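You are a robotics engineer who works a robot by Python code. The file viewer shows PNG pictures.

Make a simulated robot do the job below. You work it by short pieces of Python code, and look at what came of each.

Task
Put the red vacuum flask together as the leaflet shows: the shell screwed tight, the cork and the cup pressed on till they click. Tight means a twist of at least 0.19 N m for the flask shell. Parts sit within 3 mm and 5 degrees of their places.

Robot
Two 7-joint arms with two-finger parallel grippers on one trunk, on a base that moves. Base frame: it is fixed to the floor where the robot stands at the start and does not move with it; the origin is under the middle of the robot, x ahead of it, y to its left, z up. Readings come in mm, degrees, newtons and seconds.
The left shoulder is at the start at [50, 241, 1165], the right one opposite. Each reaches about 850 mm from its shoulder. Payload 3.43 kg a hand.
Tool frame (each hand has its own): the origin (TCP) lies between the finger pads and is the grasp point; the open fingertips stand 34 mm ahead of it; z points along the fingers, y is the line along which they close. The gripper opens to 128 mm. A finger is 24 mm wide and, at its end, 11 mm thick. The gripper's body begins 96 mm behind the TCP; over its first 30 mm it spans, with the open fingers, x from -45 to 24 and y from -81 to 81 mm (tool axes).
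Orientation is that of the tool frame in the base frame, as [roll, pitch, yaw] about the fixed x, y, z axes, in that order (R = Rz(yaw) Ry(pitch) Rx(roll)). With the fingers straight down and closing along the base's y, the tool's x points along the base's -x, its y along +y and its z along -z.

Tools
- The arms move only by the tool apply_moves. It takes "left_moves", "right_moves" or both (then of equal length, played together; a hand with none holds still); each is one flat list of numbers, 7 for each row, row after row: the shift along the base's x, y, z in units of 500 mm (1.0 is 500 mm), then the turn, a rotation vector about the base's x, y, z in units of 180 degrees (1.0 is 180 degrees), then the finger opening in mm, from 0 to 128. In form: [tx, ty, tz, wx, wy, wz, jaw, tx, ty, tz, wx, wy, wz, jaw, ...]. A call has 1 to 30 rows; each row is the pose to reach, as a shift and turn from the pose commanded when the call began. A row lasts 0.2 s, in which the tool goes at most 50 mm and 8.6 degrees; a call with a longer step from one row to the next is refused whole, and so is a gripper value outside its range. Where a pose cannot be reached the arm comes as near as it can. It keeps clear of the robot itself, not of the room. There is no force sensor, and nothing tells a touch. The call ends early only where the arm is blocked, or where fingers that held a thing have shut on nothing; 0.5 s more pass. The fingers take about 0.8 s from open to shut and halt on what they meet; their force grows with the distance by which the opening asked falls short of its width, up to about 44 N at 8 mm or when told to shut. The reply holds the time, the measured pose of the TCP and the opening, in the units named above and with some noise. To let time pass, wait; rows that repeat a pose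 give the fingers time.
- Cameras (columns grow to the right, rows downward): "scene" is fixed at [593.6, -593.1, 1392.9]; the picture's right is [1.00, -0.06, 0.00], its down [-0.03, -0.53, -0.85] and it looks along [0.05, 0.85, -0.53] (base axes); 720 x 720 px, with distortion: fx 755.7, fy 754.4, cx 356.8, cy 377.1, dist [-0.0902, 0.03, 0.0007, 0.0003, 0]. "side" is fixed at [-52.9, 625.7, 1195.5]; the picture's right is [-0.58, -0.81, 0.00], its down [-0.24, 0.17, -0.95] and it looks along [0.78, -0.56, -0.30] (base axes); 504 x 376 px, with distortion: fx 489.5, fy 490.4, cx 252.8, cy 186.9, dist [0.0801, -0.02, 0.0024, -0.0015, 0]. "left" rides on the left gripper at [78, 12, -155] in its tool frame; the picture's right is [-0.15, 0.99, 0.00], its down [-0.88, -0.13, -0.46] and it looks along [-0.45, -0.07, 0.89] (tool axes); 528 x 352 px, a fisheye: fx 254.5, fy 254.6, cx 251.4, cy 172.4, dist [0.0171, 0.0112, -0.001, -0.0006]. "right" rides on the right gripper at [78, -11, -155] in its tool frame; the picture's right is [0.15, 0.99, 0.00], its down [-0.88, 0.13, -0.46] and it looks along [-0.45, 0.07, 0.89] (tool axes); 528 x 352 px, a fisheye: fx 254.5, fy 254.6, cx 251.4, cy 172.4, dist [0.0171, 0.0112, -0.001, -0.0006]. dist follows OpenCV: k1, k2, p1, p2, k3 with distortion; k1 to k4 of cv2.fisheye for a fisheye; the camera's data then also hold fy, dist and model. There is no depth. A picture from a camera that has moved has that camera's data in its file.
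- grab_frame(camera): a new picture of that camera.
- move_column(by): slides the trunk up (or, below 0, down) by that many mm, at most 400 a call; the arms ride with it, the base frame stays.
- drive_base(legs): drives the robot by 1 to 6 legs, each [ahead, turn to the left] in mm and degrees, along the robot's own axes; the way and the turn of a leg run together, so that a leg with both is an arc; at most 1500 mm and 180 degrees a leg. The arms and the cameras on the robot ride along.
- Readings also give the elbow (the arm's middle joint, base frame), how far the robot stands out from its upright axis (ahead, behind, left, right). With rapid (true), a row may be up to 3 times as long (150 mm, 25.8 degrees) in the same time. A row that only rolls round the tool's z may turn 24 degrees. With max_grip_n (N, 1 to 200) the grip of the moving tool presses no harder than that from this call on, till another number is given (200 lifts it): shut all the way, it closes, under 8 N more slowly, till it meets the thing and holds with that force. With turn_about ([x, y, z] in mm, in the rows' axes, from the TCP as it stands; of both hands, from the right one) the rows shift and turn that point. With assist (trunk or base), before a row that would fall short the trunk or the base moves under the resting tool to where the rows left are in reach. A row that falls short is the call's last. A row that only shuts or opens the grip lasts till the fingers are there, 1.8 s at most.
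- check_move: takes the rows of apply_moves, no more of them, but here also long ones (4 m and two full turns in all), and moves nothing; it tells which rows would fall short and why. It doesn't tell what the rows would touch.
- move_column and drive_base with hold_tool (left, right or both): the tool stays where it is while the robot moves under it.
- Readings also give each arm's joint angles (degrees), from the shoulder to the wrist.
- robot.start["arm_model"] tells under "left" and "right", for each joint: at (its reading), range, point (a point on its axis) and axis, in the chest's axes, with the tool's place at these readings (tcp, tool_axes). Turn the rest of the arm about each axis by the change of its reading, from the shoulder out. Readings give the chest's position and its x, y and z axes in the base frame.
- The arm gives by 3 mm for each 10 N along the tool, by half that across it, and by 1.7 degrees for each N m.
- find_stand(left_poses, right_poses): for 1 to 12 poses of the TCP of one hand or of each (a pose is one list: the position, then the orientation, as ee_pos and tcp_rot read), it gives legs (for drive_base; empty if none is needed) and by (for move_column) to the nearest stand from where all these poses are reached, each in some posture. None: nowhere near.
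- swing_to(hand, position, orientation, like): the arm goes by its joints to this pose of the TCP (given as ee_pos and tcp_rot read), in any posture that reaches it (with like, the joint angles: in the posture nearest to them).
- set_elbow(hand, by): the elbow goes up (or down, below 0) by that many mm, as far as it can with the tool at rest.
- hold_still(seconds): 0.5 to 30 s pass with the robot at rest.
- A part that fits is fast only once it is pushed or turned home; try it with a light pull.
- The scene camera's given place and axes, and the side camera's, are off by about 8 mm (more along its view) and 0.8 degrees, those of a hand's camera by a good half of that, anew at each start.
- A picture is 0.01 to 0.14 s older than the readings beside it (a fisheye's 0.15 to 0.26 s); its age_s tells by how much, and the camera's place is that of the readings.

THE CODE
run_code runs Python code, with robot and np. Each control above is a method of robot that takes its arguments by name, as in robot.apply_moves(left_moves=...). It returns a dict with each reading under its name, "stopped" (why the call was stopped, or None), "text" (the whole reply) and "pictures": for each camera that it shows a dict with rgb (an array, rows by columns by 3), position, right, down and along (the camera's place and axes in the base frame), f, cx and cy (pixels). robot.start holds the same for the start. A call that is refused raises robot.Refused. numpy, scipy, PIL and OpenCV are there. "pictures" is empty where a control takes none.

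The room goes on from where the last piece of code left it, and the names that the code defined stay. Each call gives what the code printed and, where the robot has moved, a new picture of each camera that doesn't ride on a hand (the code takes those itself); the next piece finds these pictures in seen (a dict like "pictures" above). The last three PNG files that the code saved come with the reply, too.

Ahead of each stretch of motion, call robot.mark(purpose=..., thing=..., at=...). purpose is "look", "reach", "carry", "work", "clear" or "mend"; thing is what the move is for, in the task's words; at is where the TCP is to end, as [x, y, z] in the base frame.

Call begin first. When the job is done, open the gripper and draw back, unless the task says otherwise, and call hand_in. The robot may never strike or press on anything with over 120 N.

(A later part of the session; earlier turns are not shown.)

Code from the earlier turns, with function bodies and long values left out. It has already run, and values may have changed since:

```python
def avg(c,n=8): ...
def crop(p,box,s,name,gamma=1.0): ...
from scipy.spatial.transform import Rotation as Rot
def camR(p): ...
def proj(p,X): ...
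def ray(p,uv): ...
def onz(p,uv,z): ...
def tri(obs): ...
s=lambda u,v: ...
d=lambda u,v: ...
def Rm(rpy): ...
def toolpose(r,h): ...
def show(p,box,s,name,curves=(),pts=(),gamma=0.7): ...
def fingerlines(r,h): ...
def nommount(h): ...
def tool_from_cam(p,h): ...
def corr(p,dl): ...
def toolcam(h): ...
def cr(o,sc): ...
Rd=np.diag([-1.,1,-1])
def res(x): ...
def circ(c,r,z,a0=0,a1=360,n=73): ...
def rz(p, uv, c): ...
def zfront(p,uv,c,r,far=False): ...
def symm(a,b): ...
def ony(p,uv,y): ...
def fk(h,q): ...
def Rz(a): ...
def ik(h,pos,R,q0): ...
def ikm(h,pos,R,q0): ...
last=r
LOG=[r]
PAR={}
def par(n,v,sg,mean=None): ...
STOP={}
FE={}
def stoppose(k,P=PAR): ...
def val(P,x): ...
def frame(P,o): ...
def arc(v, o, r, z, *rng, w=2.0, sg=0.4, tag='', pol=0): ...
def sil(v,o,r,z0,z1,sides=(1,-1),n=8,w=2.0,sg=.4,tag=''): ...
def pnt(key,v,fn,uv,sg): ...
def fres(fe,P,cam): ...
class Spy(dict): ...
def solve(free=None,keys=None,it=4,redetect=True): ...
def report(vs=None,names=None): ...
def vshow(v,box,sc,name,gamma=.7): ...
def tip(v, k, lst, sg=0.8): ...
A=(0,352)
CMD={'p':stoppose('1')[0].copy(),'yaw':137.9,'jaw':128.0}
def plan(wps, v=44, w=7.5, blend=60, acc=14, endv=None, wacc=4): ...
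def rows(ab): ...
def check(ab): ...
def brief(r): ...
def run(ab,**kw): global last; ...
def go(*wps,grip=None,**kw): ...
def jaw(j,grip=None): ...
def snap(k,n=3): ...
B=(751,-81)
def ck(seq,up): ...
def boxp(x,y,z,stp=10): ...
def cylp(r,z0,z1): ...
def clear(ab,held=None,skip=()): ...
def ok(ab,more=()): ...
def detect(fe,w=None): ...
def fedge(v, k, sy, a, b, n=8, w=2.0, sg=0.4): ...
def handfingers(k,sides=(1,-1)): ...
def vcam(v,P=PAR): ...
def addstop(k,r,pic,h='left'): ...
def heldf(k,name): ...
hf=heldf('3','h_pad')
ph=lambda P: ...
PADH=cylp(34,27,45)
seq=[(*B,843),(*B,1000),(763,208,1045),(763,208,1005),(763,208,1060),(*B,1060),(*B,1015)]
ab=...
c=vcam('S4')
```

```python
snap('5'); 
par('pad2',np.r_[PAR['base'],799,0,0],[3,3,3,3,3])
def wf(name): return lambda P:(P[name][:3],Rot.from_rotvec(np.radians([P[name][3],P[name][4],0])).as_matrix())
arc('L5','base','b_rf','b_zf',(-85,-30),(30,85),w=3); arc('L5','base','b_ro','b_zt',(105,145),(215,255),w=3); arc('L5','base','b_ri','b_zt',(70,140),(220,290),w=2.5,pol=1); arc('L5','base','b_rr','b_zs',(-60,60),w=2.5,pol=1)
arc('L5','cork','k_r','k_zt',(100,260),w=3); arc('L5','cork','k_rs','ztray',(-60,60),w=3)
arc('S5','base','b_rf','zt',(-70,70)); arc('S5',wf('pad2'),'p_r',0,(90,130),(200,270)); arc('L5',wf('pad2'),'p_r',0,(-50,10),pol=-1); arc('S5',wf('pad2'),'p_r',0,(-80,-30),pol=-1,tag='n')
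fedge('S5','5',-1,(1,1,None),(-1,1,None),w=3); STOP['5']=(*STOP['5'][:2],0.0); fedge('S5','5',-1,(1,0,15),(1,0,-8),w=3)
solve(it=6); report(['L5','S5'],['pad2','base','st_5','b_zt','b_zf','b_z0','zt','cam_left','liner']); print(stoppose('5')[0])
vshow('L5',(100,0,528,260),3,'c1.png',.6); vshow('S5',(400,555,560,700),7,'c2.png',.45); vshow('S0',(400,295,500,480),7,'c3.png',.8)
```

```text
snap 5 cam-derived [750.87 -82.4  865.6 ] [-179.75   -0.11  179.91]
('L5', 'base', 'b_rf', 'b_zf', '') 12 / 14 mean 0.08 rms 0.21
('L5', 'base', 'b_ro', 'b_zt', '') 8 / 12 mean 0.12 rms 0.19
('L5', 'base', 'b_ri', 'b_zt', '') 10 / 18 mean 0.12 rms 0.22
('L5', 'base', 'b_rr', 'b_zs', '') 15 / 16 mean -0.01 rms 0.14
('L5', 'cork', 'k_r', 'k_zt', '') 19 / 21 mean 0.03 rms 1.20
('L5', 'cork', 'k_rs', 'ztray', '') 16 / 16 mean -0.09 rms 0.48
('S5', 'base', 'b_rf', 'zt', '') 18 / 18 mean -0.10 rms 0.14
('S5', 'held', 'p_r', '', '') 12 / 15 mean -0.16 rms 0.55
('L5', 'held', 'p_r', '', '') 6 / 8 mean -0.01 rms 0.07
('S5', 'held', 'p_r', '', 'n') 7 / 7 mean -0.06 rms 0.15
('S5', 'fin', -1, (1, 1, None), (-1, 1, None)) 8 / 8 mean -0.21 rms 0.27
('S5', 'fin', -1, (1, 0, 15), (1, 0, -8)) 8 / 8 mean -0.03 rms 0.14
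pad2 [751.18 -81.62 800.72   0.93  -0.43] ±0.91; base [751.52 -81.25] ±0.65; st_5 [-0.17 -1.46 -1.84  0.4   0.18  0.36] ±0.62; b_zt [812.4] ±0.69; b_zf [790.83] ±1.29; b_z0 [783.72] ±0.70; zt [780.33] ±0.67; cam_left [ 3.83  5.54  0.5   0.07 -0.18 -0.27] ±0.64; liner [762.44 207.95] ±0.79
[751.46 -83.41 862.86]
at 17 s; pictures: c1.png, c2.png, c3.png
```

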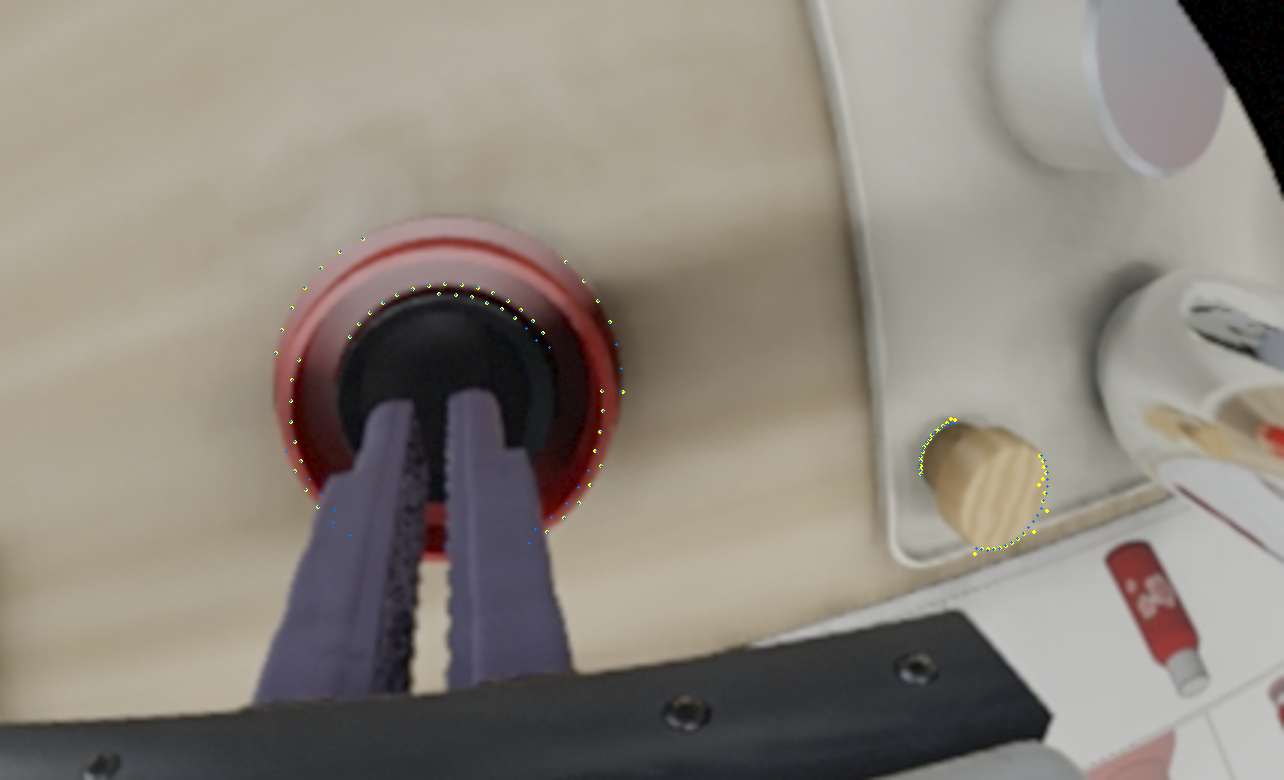

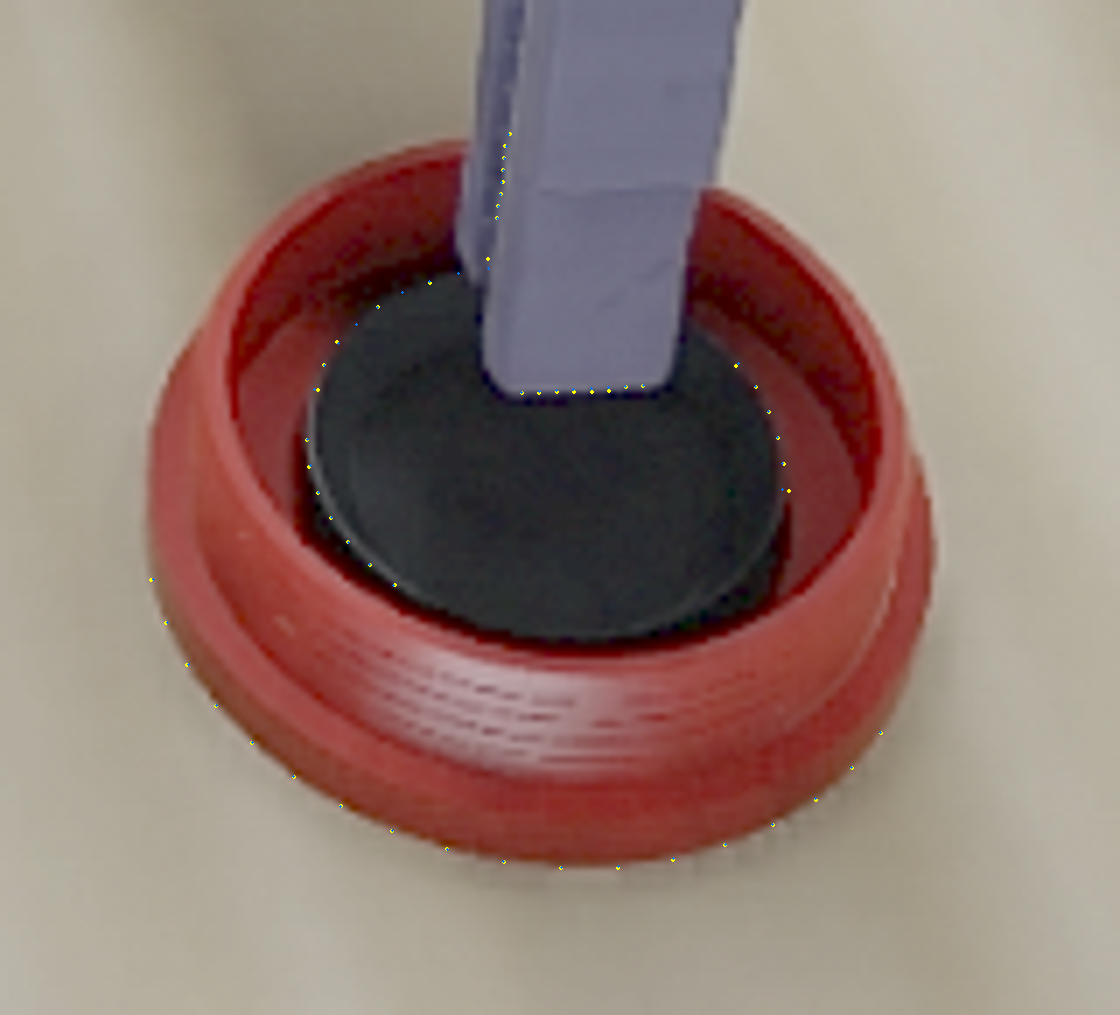

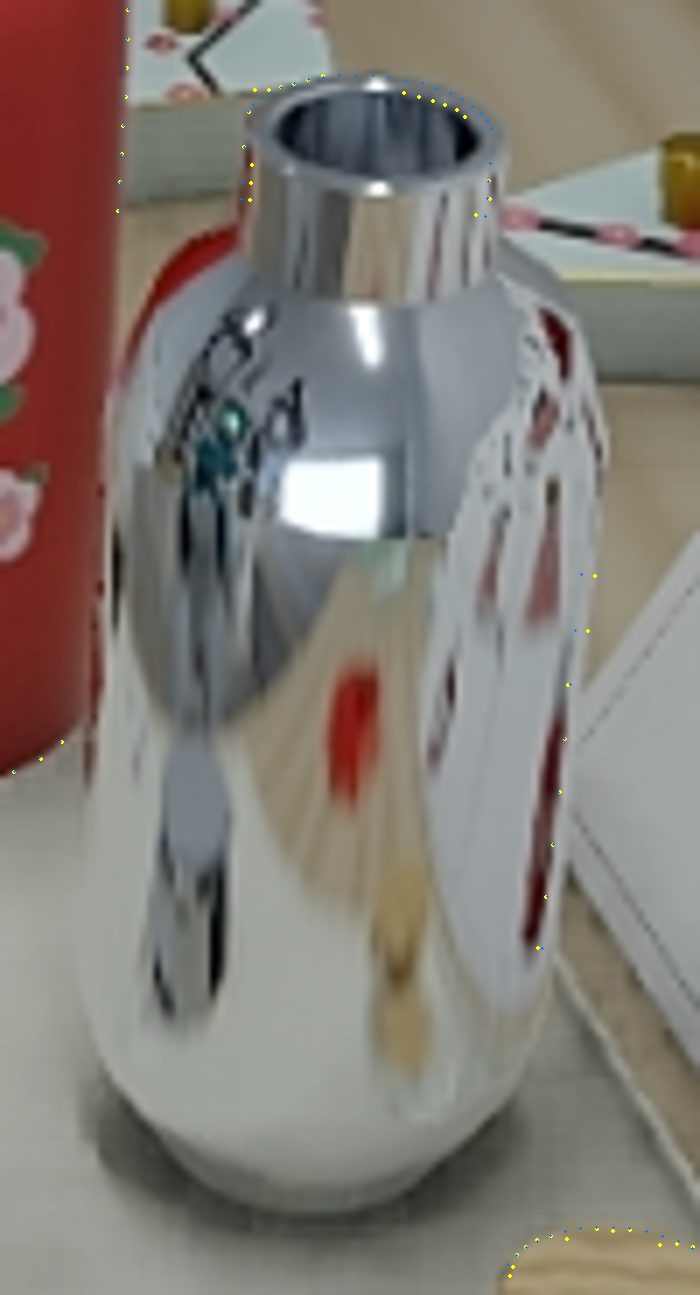

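```python
for k in [k for k in FE if (k[0]=='S5' and k[1]=='fin') or k[1]=='liner']: del FE[k]
PAR['liner'][:]=[764.2,207.8]; PAR['l_ri'][:]=16.8
arc('S0','liner','l_ri','l_zt',A,pol=1,sg=.5); arc('D0','liner','l_ri','l_zt',A,pol=1,w=1.5,sg=.7); arc('L1','liner','l_ri','l_zt',A,pol=1,sg=.7)
for k in FE:
    if k[1]=='cork' and k[2]=='k_r' and k[3]!='sil': FE[k]['sg']=1.0
solve(it=6); report([],['pad2','base','st_5','b_zt','b_zf','b_z0','zt','ztray','cam_left','liner','l_zt','l_ri']); print(stoppose('5')[0])
Sc=vcam('S0'); c7=cr((400,295),7)
print([rz(Sc,c7(*q),PAR['liner']) for q in [(248,130),(508,135),(110,420),(608,440),(78,950),(556,950),(150,1140),(478,1150)]], zfront(Sc,c7(310,1215),PAR['liner'],25))
robot.mark(purpose="reach",thing="glass liner",at=[764,208,910])
CMD['jaw']=10.0
lx,ly=PAR['liner']
ab=plan([(754,-20,1000,180,70),(lx,ly-70,1055,180,108),(lx,ly,1048,180,108)],blend=[90,60]); print(clear(ab))
if ok(ab,[(lx,ly,910,180,108),(lx,ly,970,180,80),(730,60,975,180,80),(*B,965,180,80),(*B,915,180,80)]) and clear(ab)['liner']>15:
    run(ab); snap('6'); c=vcam('L6'); show(c,(0,0,528,352),3,'c1.png',[proj(c,circ(PAR['liner'],PAR['l_ri'][0],PAR['l_zt'][0]))])
```

```text
pad2 [751.51 -80.92 799.87   0.86  -0.99] ±0.94; base [751.88 -80.98] ±0.68; st_5 [-0.62 -0.33 -0.11 -0.08  0.13  0.08] ±0.68; b_zt [811.6] ±0.73; b_zf [790.38] ±1.29; b_z0 [782.86] ±0.73; zt [780.09] ±0.69; ztray [782.94] ±0.64; cam_left [ 4.01  5.36  1.1   0.11 -0.13 -0.19] ±0.64; liner [764.02 205.51] ±0.88; l_zt [992.81] ±0.66; l_ri [16.83] ±0.22
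[751.02 -82.27 864.59]
[(np.float64(21.9), np.float64(992.3)), (np.float64(21.4), np.float64(994.6)), (np.float64(42.7), np.float64(935.3)), (np.float64(43.0), np.float64(938.6)), (np.float64(43.8), np.float64(822.4)), (np.float64(43.4), np.float64(831.2)), (np.float64(28.5), np.float64(778.9)), (np.float64(33.0), np.float64(783.5))] 783.0
{'shell': 82, 'liner': 20, 'cup': 165, 'cork': 134, 'base': 20, 'ring': 268, 'leaflet': 125}
12 left hand would fall short: row 9, 10, 11, 12 (row 9: joint 1, 6 at its end (1 is at the shoulder); short by 16.0 mm and 0.0 degrees; another posture of the arm reaches the last pose; with assist the
at 17 s; pictures: scene, side
```

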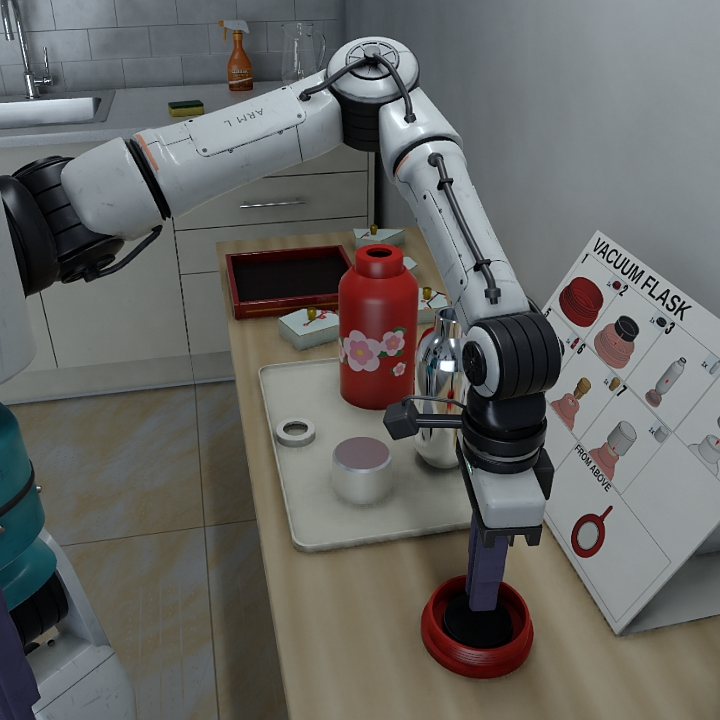

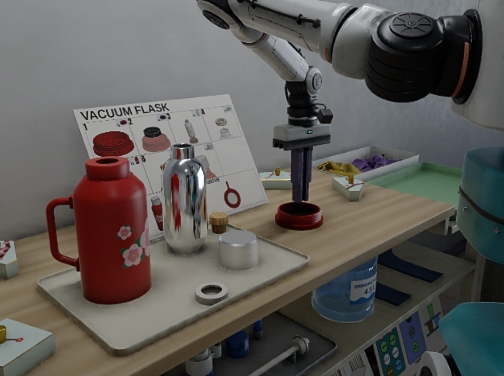

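```python
more=[(lx,ly,910,180,108),(lx,ly,970,180,80),(720,70,975,180,80),(*B,965,180,80),(*B,915,180,80),(*B,1050,180,80)]
for wp,bl in (([(752,-81,1060,180,70),(lx,ly,1048,180,108)],[130]),([(752,-70,1060,180,70),(lx,ly,1048,180,108)],[60]),([(720,0,1070,180,70),(lx,ly,1048,180,108)],[100]),([(750,-70,930,180,40),(670,120,990,180,100),(690,ly,1010,180,108),(lx,ly,1000,180,108)],[50,50,50])):
    ab=plan(wp,blend=bl); print(clear(ab)); ok(ab,more)
```

```text
{'shell': 82, 'liner': 23, 'cup': 186, 'cork': 155, 'base': 20, 'ring': 268, 'leaflet': 125}
13 every row is in reach
{'shell': 82, 'liner': 23, 'cup': 186, 'cork': 154, 'base': 20, 'ring': 268, 'leaflet': 125}
14 left hand would fall short: row 11, 12, 13, 14 (row 11: joint 1, 6 at its end (1 is at the shoulder); short by 28.0 mm and 0.0 degrees; another posture of the arm reaches the last pose; with assist th
{'shell': 82, 'liner': 25, 'cup': 175, 'cork': 144, 'base': 20, 'ring': 268, 'leaflet': 125}
13 every row is in reach
{'shell': 55, 'liner': 9, 'cup': 106, 'cork': 122, 'base': 20, 'ring': 187, 'leaflet': 125}
13 every row is in reach
at 17 s; pictures: scene, side
```

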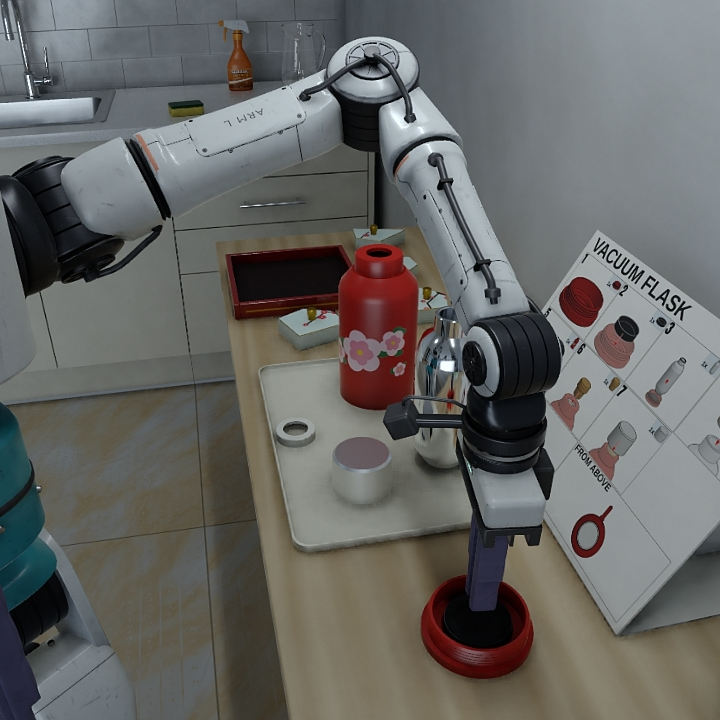

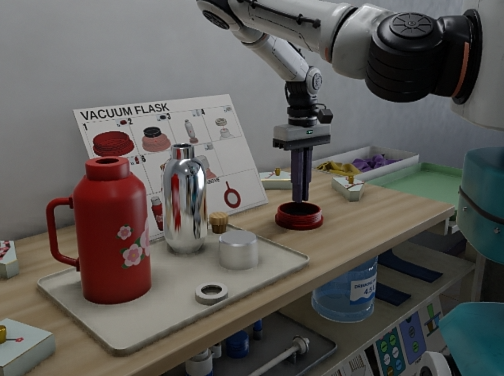

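```python
robot.mark(purpose="reach",thing="glass liner",at=[764,206,912])
ab=plan([(720,0,1070,180,70),(lx,ly,1048,180,108)],blend=[100])
if ok(ab):
    run(ab,max_grip_n=25); snap('6'); c=vcam('L6'); show(c,(0,0,528,352),3,'c1.png',[proj(c,circ(PAR['liner'],PAR['l_ri'][0],PAR['l_zt'][0]))])
```

```text
13 every row is in reach
t 21.2 stopped None pos [763.5, 206.0, 1048.9] rot [-179.7, -0.3, 180.0] gap 106.7 q [43.5, 120.6, -44.5, 99.4, 112.3, -89.6, 29.9] chest z 1164.1 | cmd [ 764.02  205.51 1048.  ] 180.0 108.0
snap 6 cam-derived [ 762.17  205.86 1048.96] [-179.63   -0.31 -179.96]
at 21 s; pictures: scene, side, c1.png
```

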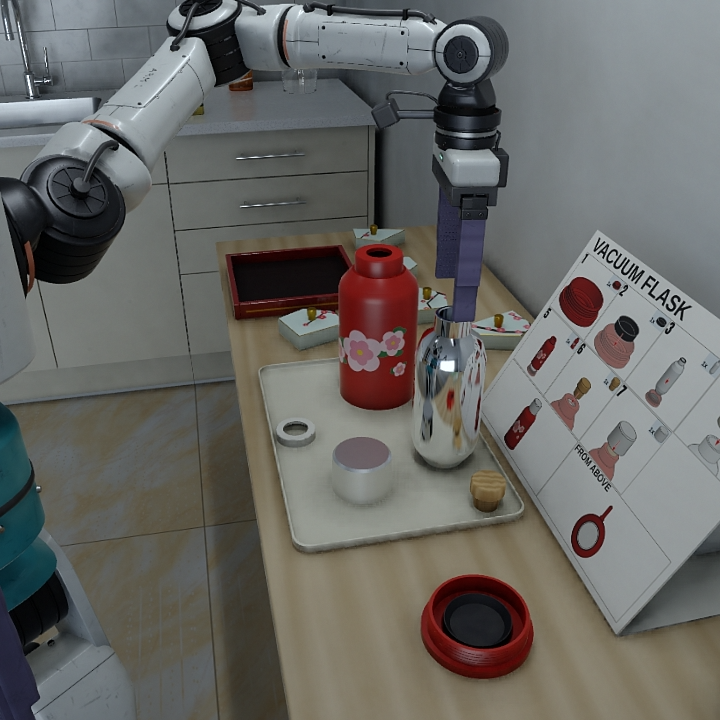

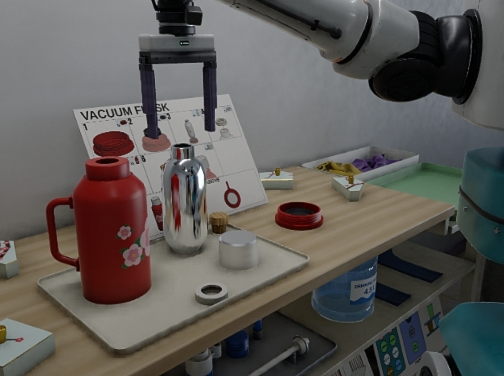

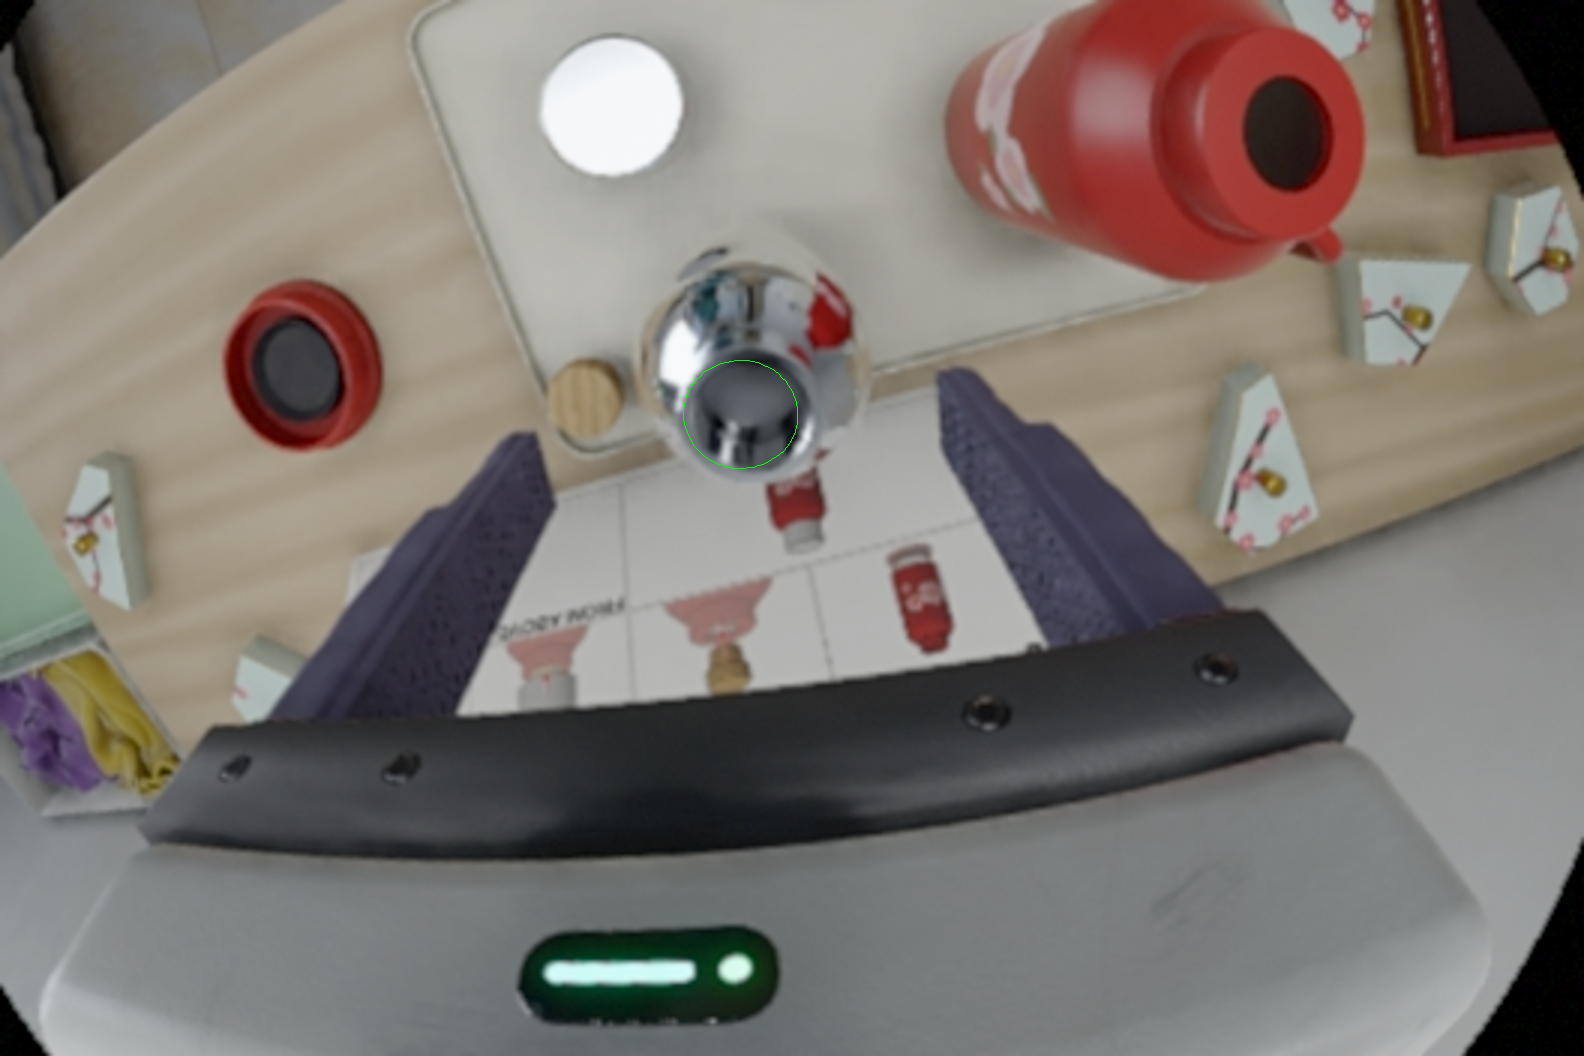

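```python
def fixedfingers(k,scene=True,side=True):
    if scene: fedge('S'+k,k,-1,(1,1,None),(-1,1,None),w=2.5); fedge('S'+k,k,1,(1,0,None),(1,0,-20),w=2.5)
    if side: fedge('D'+k,k,-1,(1,0,None),(-1,0,None),n=4); fedge('D'+k,k,-1,(-1,0,None),(-1,0,-20))
def coarse(k,w=6):
    ks=[q for q in FE if q[0]=='L'+k and q[1] not in('fin','held')]
    for ww in (w,w/2):
        for q in ks: detect(FE[q],ww); 
        sg={q:FE[q]['sg'] for q in ks}
        solve(['st_'+k],ks,it=6,redetect=False)
par('c_zt',831,3); par('c_rt',35.5,3)
handfingers('6'); fixedfingers('6')
arc('L6','base','b_rf','zt',(-70,70)); arc('L6','base','b_ro','b_zt',(150,210)); arc('L6','shell','s_ri','s_zt',A); arc('L6','shell','s_rn','s_zt',(110,250)); arc('L6','shell','s_r','ztray',(-60,60)); arc('L6','cork','k_r','k_zt',(60,120),(240,300),sg=.7)
coarse('6')
arc('L6','liner','l_ri','l_zt',A,pol=1,w=3); arc('L6','cup','c_rt','c_zt',A,w=3); arc('S0','cup','c_rt','c_zt',(110,250),sg=.8); arc('L5','cup','c_rt','c_zt',(110,200),sg=.8,w=3)
arc('S6',wf('pad2'),'p_r',0,(90,270)); 
solve(it=6); report(['L6','S6','D6'],['pad2','base','st_5','st_6','b_zt','b_zf','b_z0','zt','ztray','cam_left','liner','l_zt','l_ri','cup','c_zt','c_rt','shell','cork']); print(stoppose('6')[0],stoppose('6')[1][:,2]*57.3)
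vshow('L6',(60,0,470,170),4,'c1.png',.7)
```

```text
('L6', 'fin', 1, (1, 0, None), (-1, 0, None)) 6 / 6 mean -0.15 rms 0.25
('L6', 'fin', 1, (-1, 0, None), (-1, 0, -20)) 8 / 8 mean -0.07 rms 0.12
('L6', 'fin', -1, (1, 0, None), (-1, 0, None)) 6 / 6 mean -0.08 rms 0.13
('L6', 'fin', -1, (-1, 0, None), (-1, 0, -20)) 8 / 8 mean 0.06 rms 0.10
('S6', 'fin', -1, (1, 1, None), (-1, 1, None)) 8 / 8 mean -0.10 rms 0.28
('S6', 'fin', 1, (1, 0, None), (1, 0, -20)) 8 / 8 mean 0.24 rms 0.35
('D6', 'fin', -1, (1, 0, None), (-1, 0, None)) 4 / 4 mean -0.17 rms 0.19
('D6', 'fin', -1, (-1, 0, None), (-1, 0, -20)) 7 / 8 mean 0.09 rms 0.22
('L6', 'base', 'b_rf', 'zt', '') 18 / 18 mean 0.20 rms 0.22
('L6', 'base', 'b_ro', 'b_zt', '') 8 / 8 mean 0.39 rms 0.40
('L6', 'shell', 's_ri', 's_zt', '') 45 / 45 mean 0.03 rms 0.19
('L6', 'shell', 's_rn', 's_zt', '') 18 / 18 mean -0.04 rms 0.42
('L6', 'shell', 's_r', 'ztray', '') 16 / 16 mean -0.13 rms 0.32
('L6', 'cork', 'k_r', 'k_zt', '') 15 / 16 mean -0.21 rms 0.53
('L6', 'liner', 'l_ri', 'l_zt', '') 30 / 45 mean -0.42 rms 1.04
('L6', 'cup', 'c_rt', 'c_zt', '') 45 / 45 mean 0.01 rms 0.17
('S6', 'held', 'p_r', '', '') 23 / 23 mean 0.18 rms 0.33
pad2 [751.84 -81.15 799.06   0.19  -0.85] ±0.87; base [752.13 -81.19] ±0.60; st_5 [-0.38 -0.63 -0.46 -0.02  0.28  0.06] ±0.59; st_6 [-1.18  0.28 -0.18 -0.58 -0.   -0.23] ±0.55; b_zt [811.04] ±0.67; b_zf [789.94] ±1.23; b_z0 [782.41] ±0.67; zt [779.64] ±0.63; ztray [782.97] ±0.61; cam_left [ 4.12  5.66  1.27  0.06 -0.09 -0.2 ] ±0.58; liner [764.76 205.31] ±0.56; l_zt [992.9] ±0.58; l_ri [17.84] ±0.15; cup [653.55 155.53] ±0.52; c_zt [832.25] ±0.68; c_rt [33.33] ±0.19; shell [691.49 376.3 ] ±0.56; cork [800.84 107.35] ±0.62
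[ 761.66  206.21 1048.75] [ -0.3   -0.91 -57.29]
at 21 s; pictures: c1.png
```

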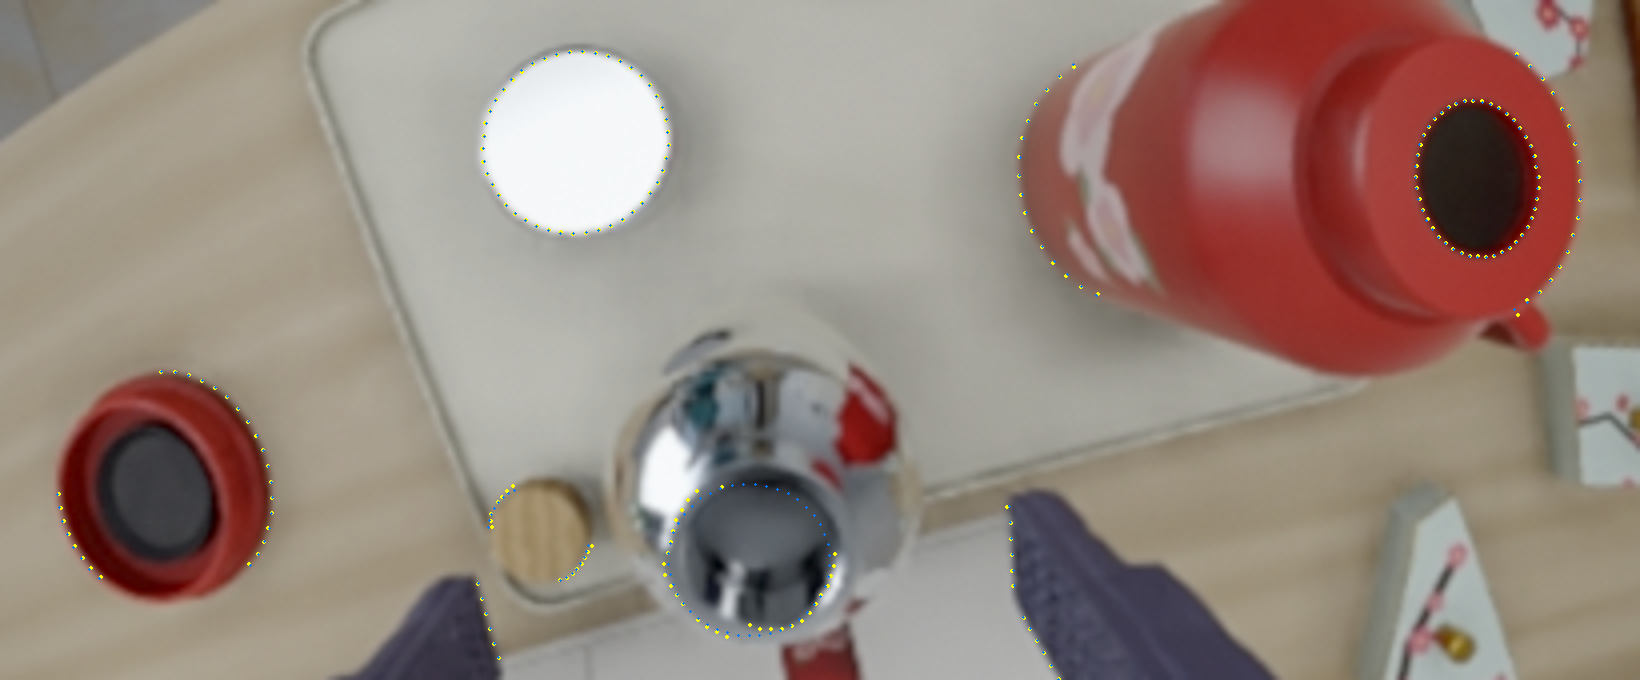

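```python
FE[('L6','liner','l_ri','l_zt','')]['sg']=2.0
def tilt_of(R):
    z=-R[:,2] if R[2,2]<0 else R[:,2]; return np.degrees(np.array([-z[1],z[0]]))
def Tm(t): return Rot.from_rotvec(np.radians([t[0],t[1],0])).as_matrix()
CMD['tilt']=tilt_of(Rm([-179.8,-0.2,180.0])); print(CMD['tilt'],tilt_of(stoppose('6')[1]))
def rows(ab,tl=None):
    out=[]
    for i,q in enumerate(ab):
        T=CMD['tilt'] if tl is None else tl[i]; dy=q[3]-CMD['yaw']
        if np.allclose(T,CMD['tilt']): w=Tm(T)[:,2]*dy/180
        else: assert abs(dy)<175; w=Rot.from_matrix(Tm(T)@Rz(dy)@Tm(CMD['tilt']).T).as_rotvec()/np.pi
        out+=[*((q[:3]-CMD['p'])/500),*w,float(np.clip(q[4],0,128))]
    return [float(x) for x in out]
def run(ab,dtilt=(0,0),**kw):
    global last
    ab=np.array(ab,float); tl=CMD['tilt']+np.minimum(1,np.arange(1,len(ab)+1)/max(1,len(ab)/3))[:,None]*np.array(dtilt)
    for i in range(0,len(ab),30):
        ch=ab[i:i+30]; r=robot.apply_moves(left_moves=rows(ch,tl[i:i+30]),**kw); last=r
        CMD['p']=ch[-1,:3].copy(); CMD['yaw']=float(ch[-1,3]); CMD['jaw']=float(ch[-1,4]); CMD['tilt']=tl[i:i+30][-1]; r['cmd']=ch[-1].copy(); LOG.append(r); brief(r)
        if r['stopped']: print(r['text']); raise RuntimeError('stopped')
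    return r
def go(*wps,grip=None,dtilt=(0,0),**kw): return run(plan(wps,**kw),dtilt,**({'max_grip_n':grip} if grip else {}))
t,R=stoppose('6'); dv=np.array([764.4,206.3,912])-t
ab=plan([(*(CMD['p']+dv),180,102)],v=35,acc=10)
if ok(ab):
    run(ab,dtilt=-tilt_of(R)*.8); jaw(0,grip=25); snap('7')
    show(vcam('L7'),(0,0,528,352),2,'c1.png'); show(vcam('S7'),(390,230,530,490),4,'c2.png'); show(vcam('D7'),(140,110,240,270),6,'c3.png')
```

```text
[-0.2  0.2] [-0.91  0.3 ]
8 every row is in reach
t 23.3 stopped None pos [763.3, 203.8, 911.9] rot [179.8, 0.1, 179.9] gap 103.5 q [42.1, 115.1, -63.8, 104.2, 104.0, -68.1, 33.0] chest z 1164.1 | cmd [766.76 205.61 911.25] 180.0 102.0
t 24.7 stopped None pos [763.2, 204.1, 911.9] rot [179.8, 0.2, 179.9] gap 86.2 q [42.1, 115.2, -63.9, 104.2, 104.1, -68.0, 33.0] chest z 1164.1 | cmd [766.76 205.61 911.25] 180.0 0.0
snap 7 cam-derived [764.06 204.12 913.72] [ 179.71    0.13 -179.97]
at 25 s; pictures: scene, side, c1.png, c2.png, c3.png
```

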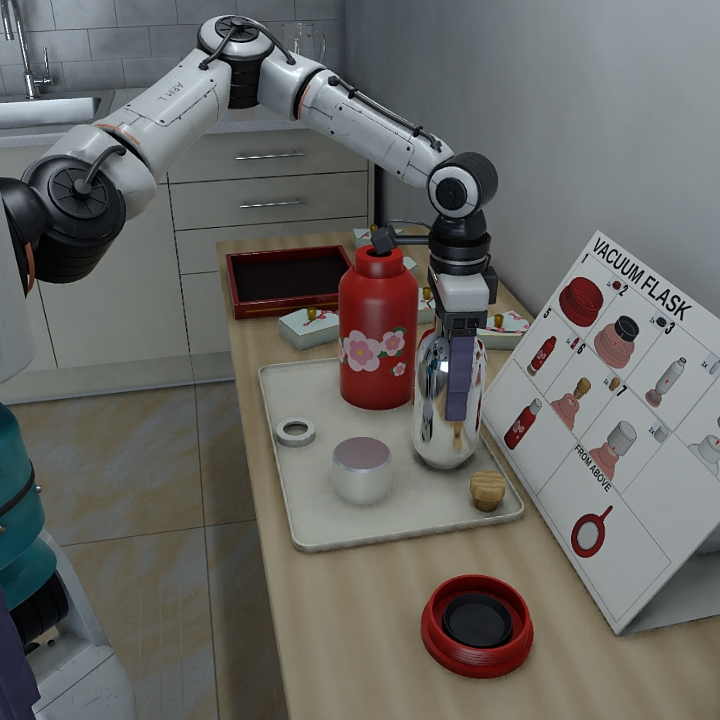

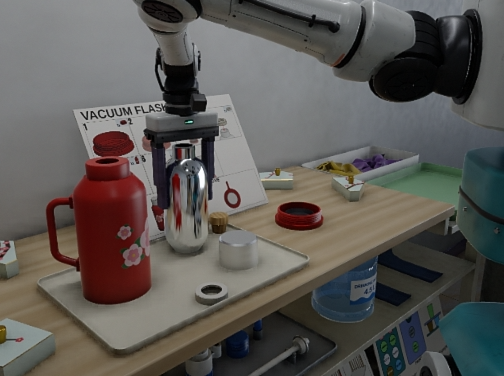

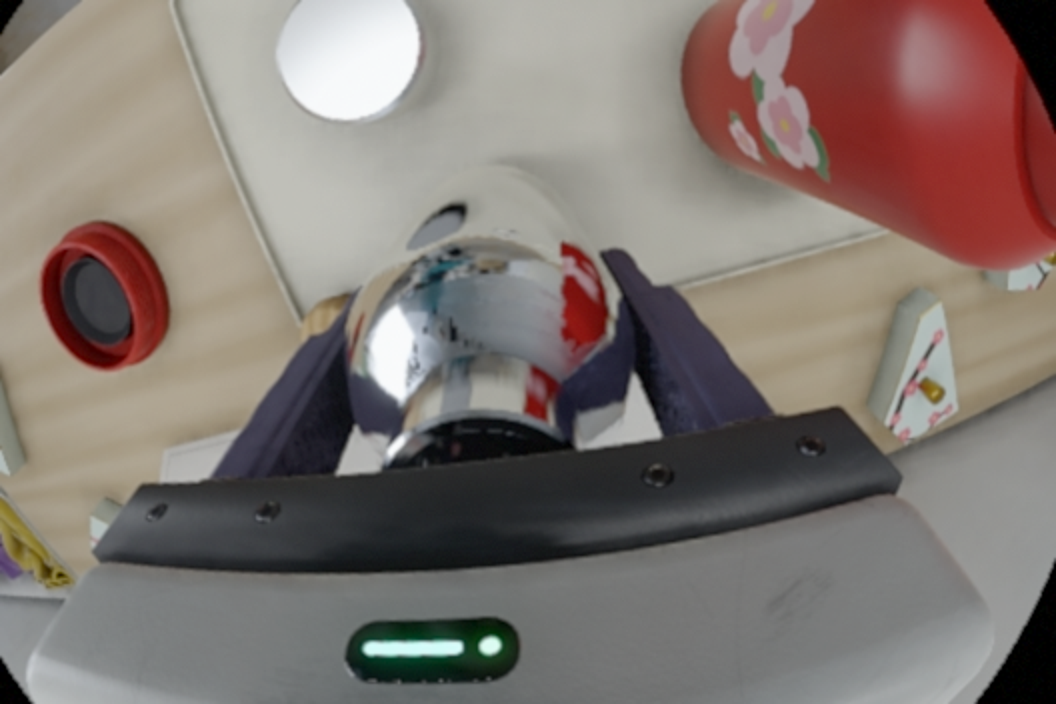

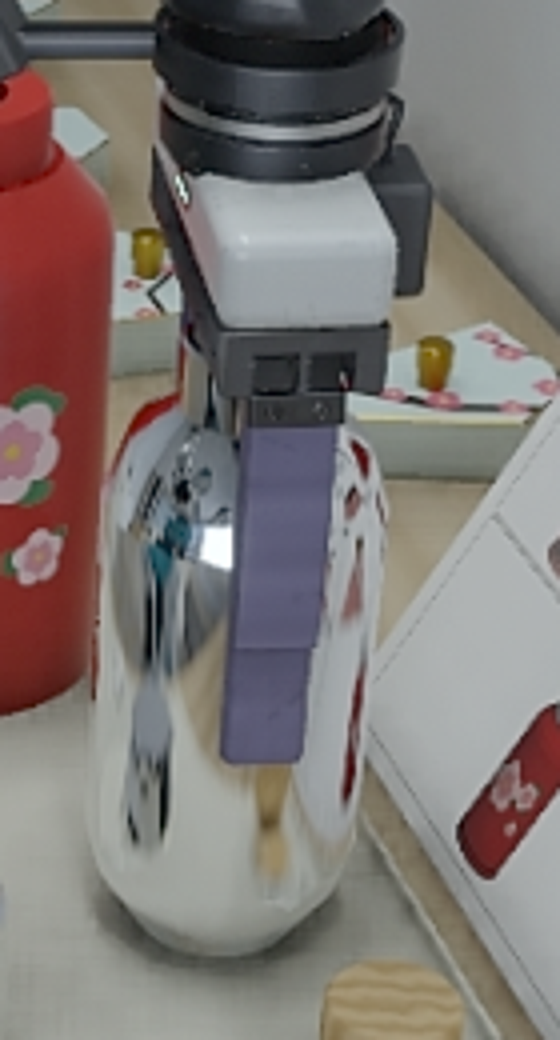

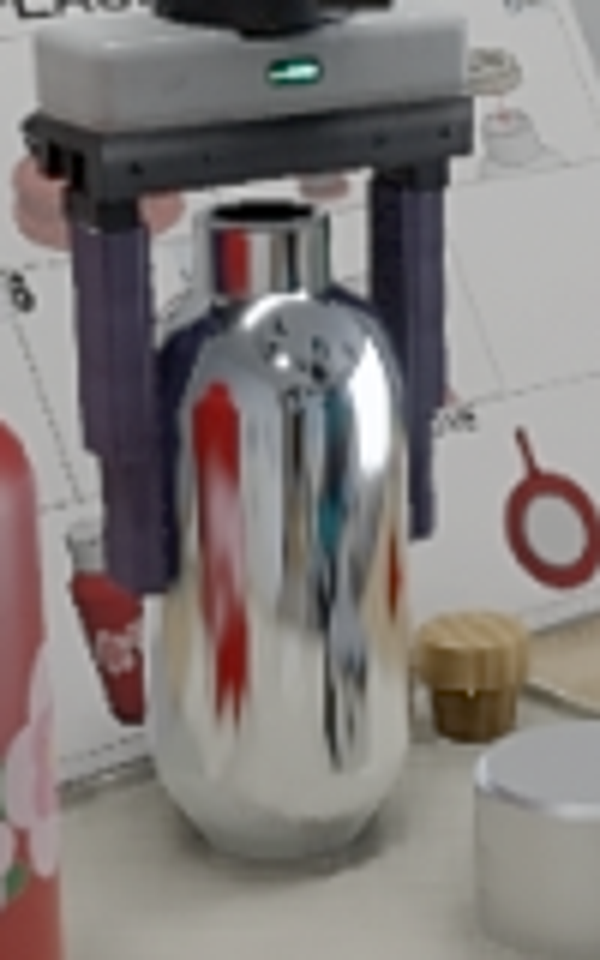

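```python
arc('L7','base','b_rf','zt',(-70,70)); arc('L7','base','b_ro','b_zt',(140,220)); arc('L7','shell','s_r','ztray',(-50,50)); arc('L7','cup','c_rt','c_zt',A); coarse('7')
fedge('S7','7',-1,(1,1,None),(-1,1,None),w=2.5); fedge('S7','7',-1,(1,0,None),(1,0,0),w=2.5)
solve(it=4); report(['L7','S7'],['st_7']); t,R=stoppose('7'); print(t,tilt_of(R),'liner bottom in tool',R.T@(np.array([764.4,206,PAR['ztray'][0]])-t))
LINH=np.r_[cylp(44,-30,105),cylp(28,105,130)]
robot.mark(purpose="carry",thing="glass liner onto the pad in the base",at=[752,-81,919])
p0=CMD['p']; off=CMD['p']-t
ab=plan([(p0[0],p0[1],985,180,0),(753.5,-81,985,180,0),(753.5,-81,950,180,0)],blend=[45,30],v=36,acc=10); print(clear(ab,LINH,skip=['liner']),off)
if ok(ab,[(753,-81,915,180,0)]) and clear(ab,LINH,skip=['liner'])['cork']>15:
    run(ab); snap('8')
    show(vcam('L8'),(130,40,370,250),5,'c1.png'); show(vcam('S8'),(400,430,580,700),4,'c2.png'); show(vcam('D8'),(255,90,345,240),7,'c3.png')
```

```text
('L7', 'base', 'b_rf', 'zt', '') 18 / 18 mean 0.14 rms 0.18
('L7', 'base', 'b_ro', 'b_zt', '') 11 / 11 mean 0.24 rms 0.26
('L7', 'shell', 's_r', 'ztray', '') 13 / 13 mean -0.10 rms 0.16
('L7', 'cup', 'c_rt', 'c_zt', '') 32 / 45 mean -0.09 rms 0.36
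('S7', 'fin', -1, (1, 1, None), (-1, 1, None)) 8 / 8 mean -0.17 rms 0.19
('S7', 'fin', -1, (1, 0, None), (1, 0, 0)) 8 / 8 mean -0.08 rms 0.15
st_7 [ 1.25  1.31 -0.74 -0.39  0.6   0.  ] ±0.53
[764.87 205.42 912.07] [-0.15  0.44] liner bottom in tool [ -0.5    0.91 128.79]
{'shell': 63, 'cup': 44, 'cork': 35, 'base': 10, 'ring': 135, 'leaflet': 38} [ 1.89  0.18 -0.82]
14 every row is in reach
t 27.9 stopped None pos [750.4, -80.8, 949.2] rot [179.5, 0.0, -179.9] gap 86.2 q [62.1, 65.7, -51.0, 104.3, 82.0, -105.8, 75.9] chest z 1164.1 | cmd [753.5 -81.  950. ] 180.0 0.0
snap 8 cam-derived [750.63 -79.48 950.25] [ 179.4    -0.03 -179.94]
at 28 s; pictures: scene, side, c1.png, c2.png, c3.png
```

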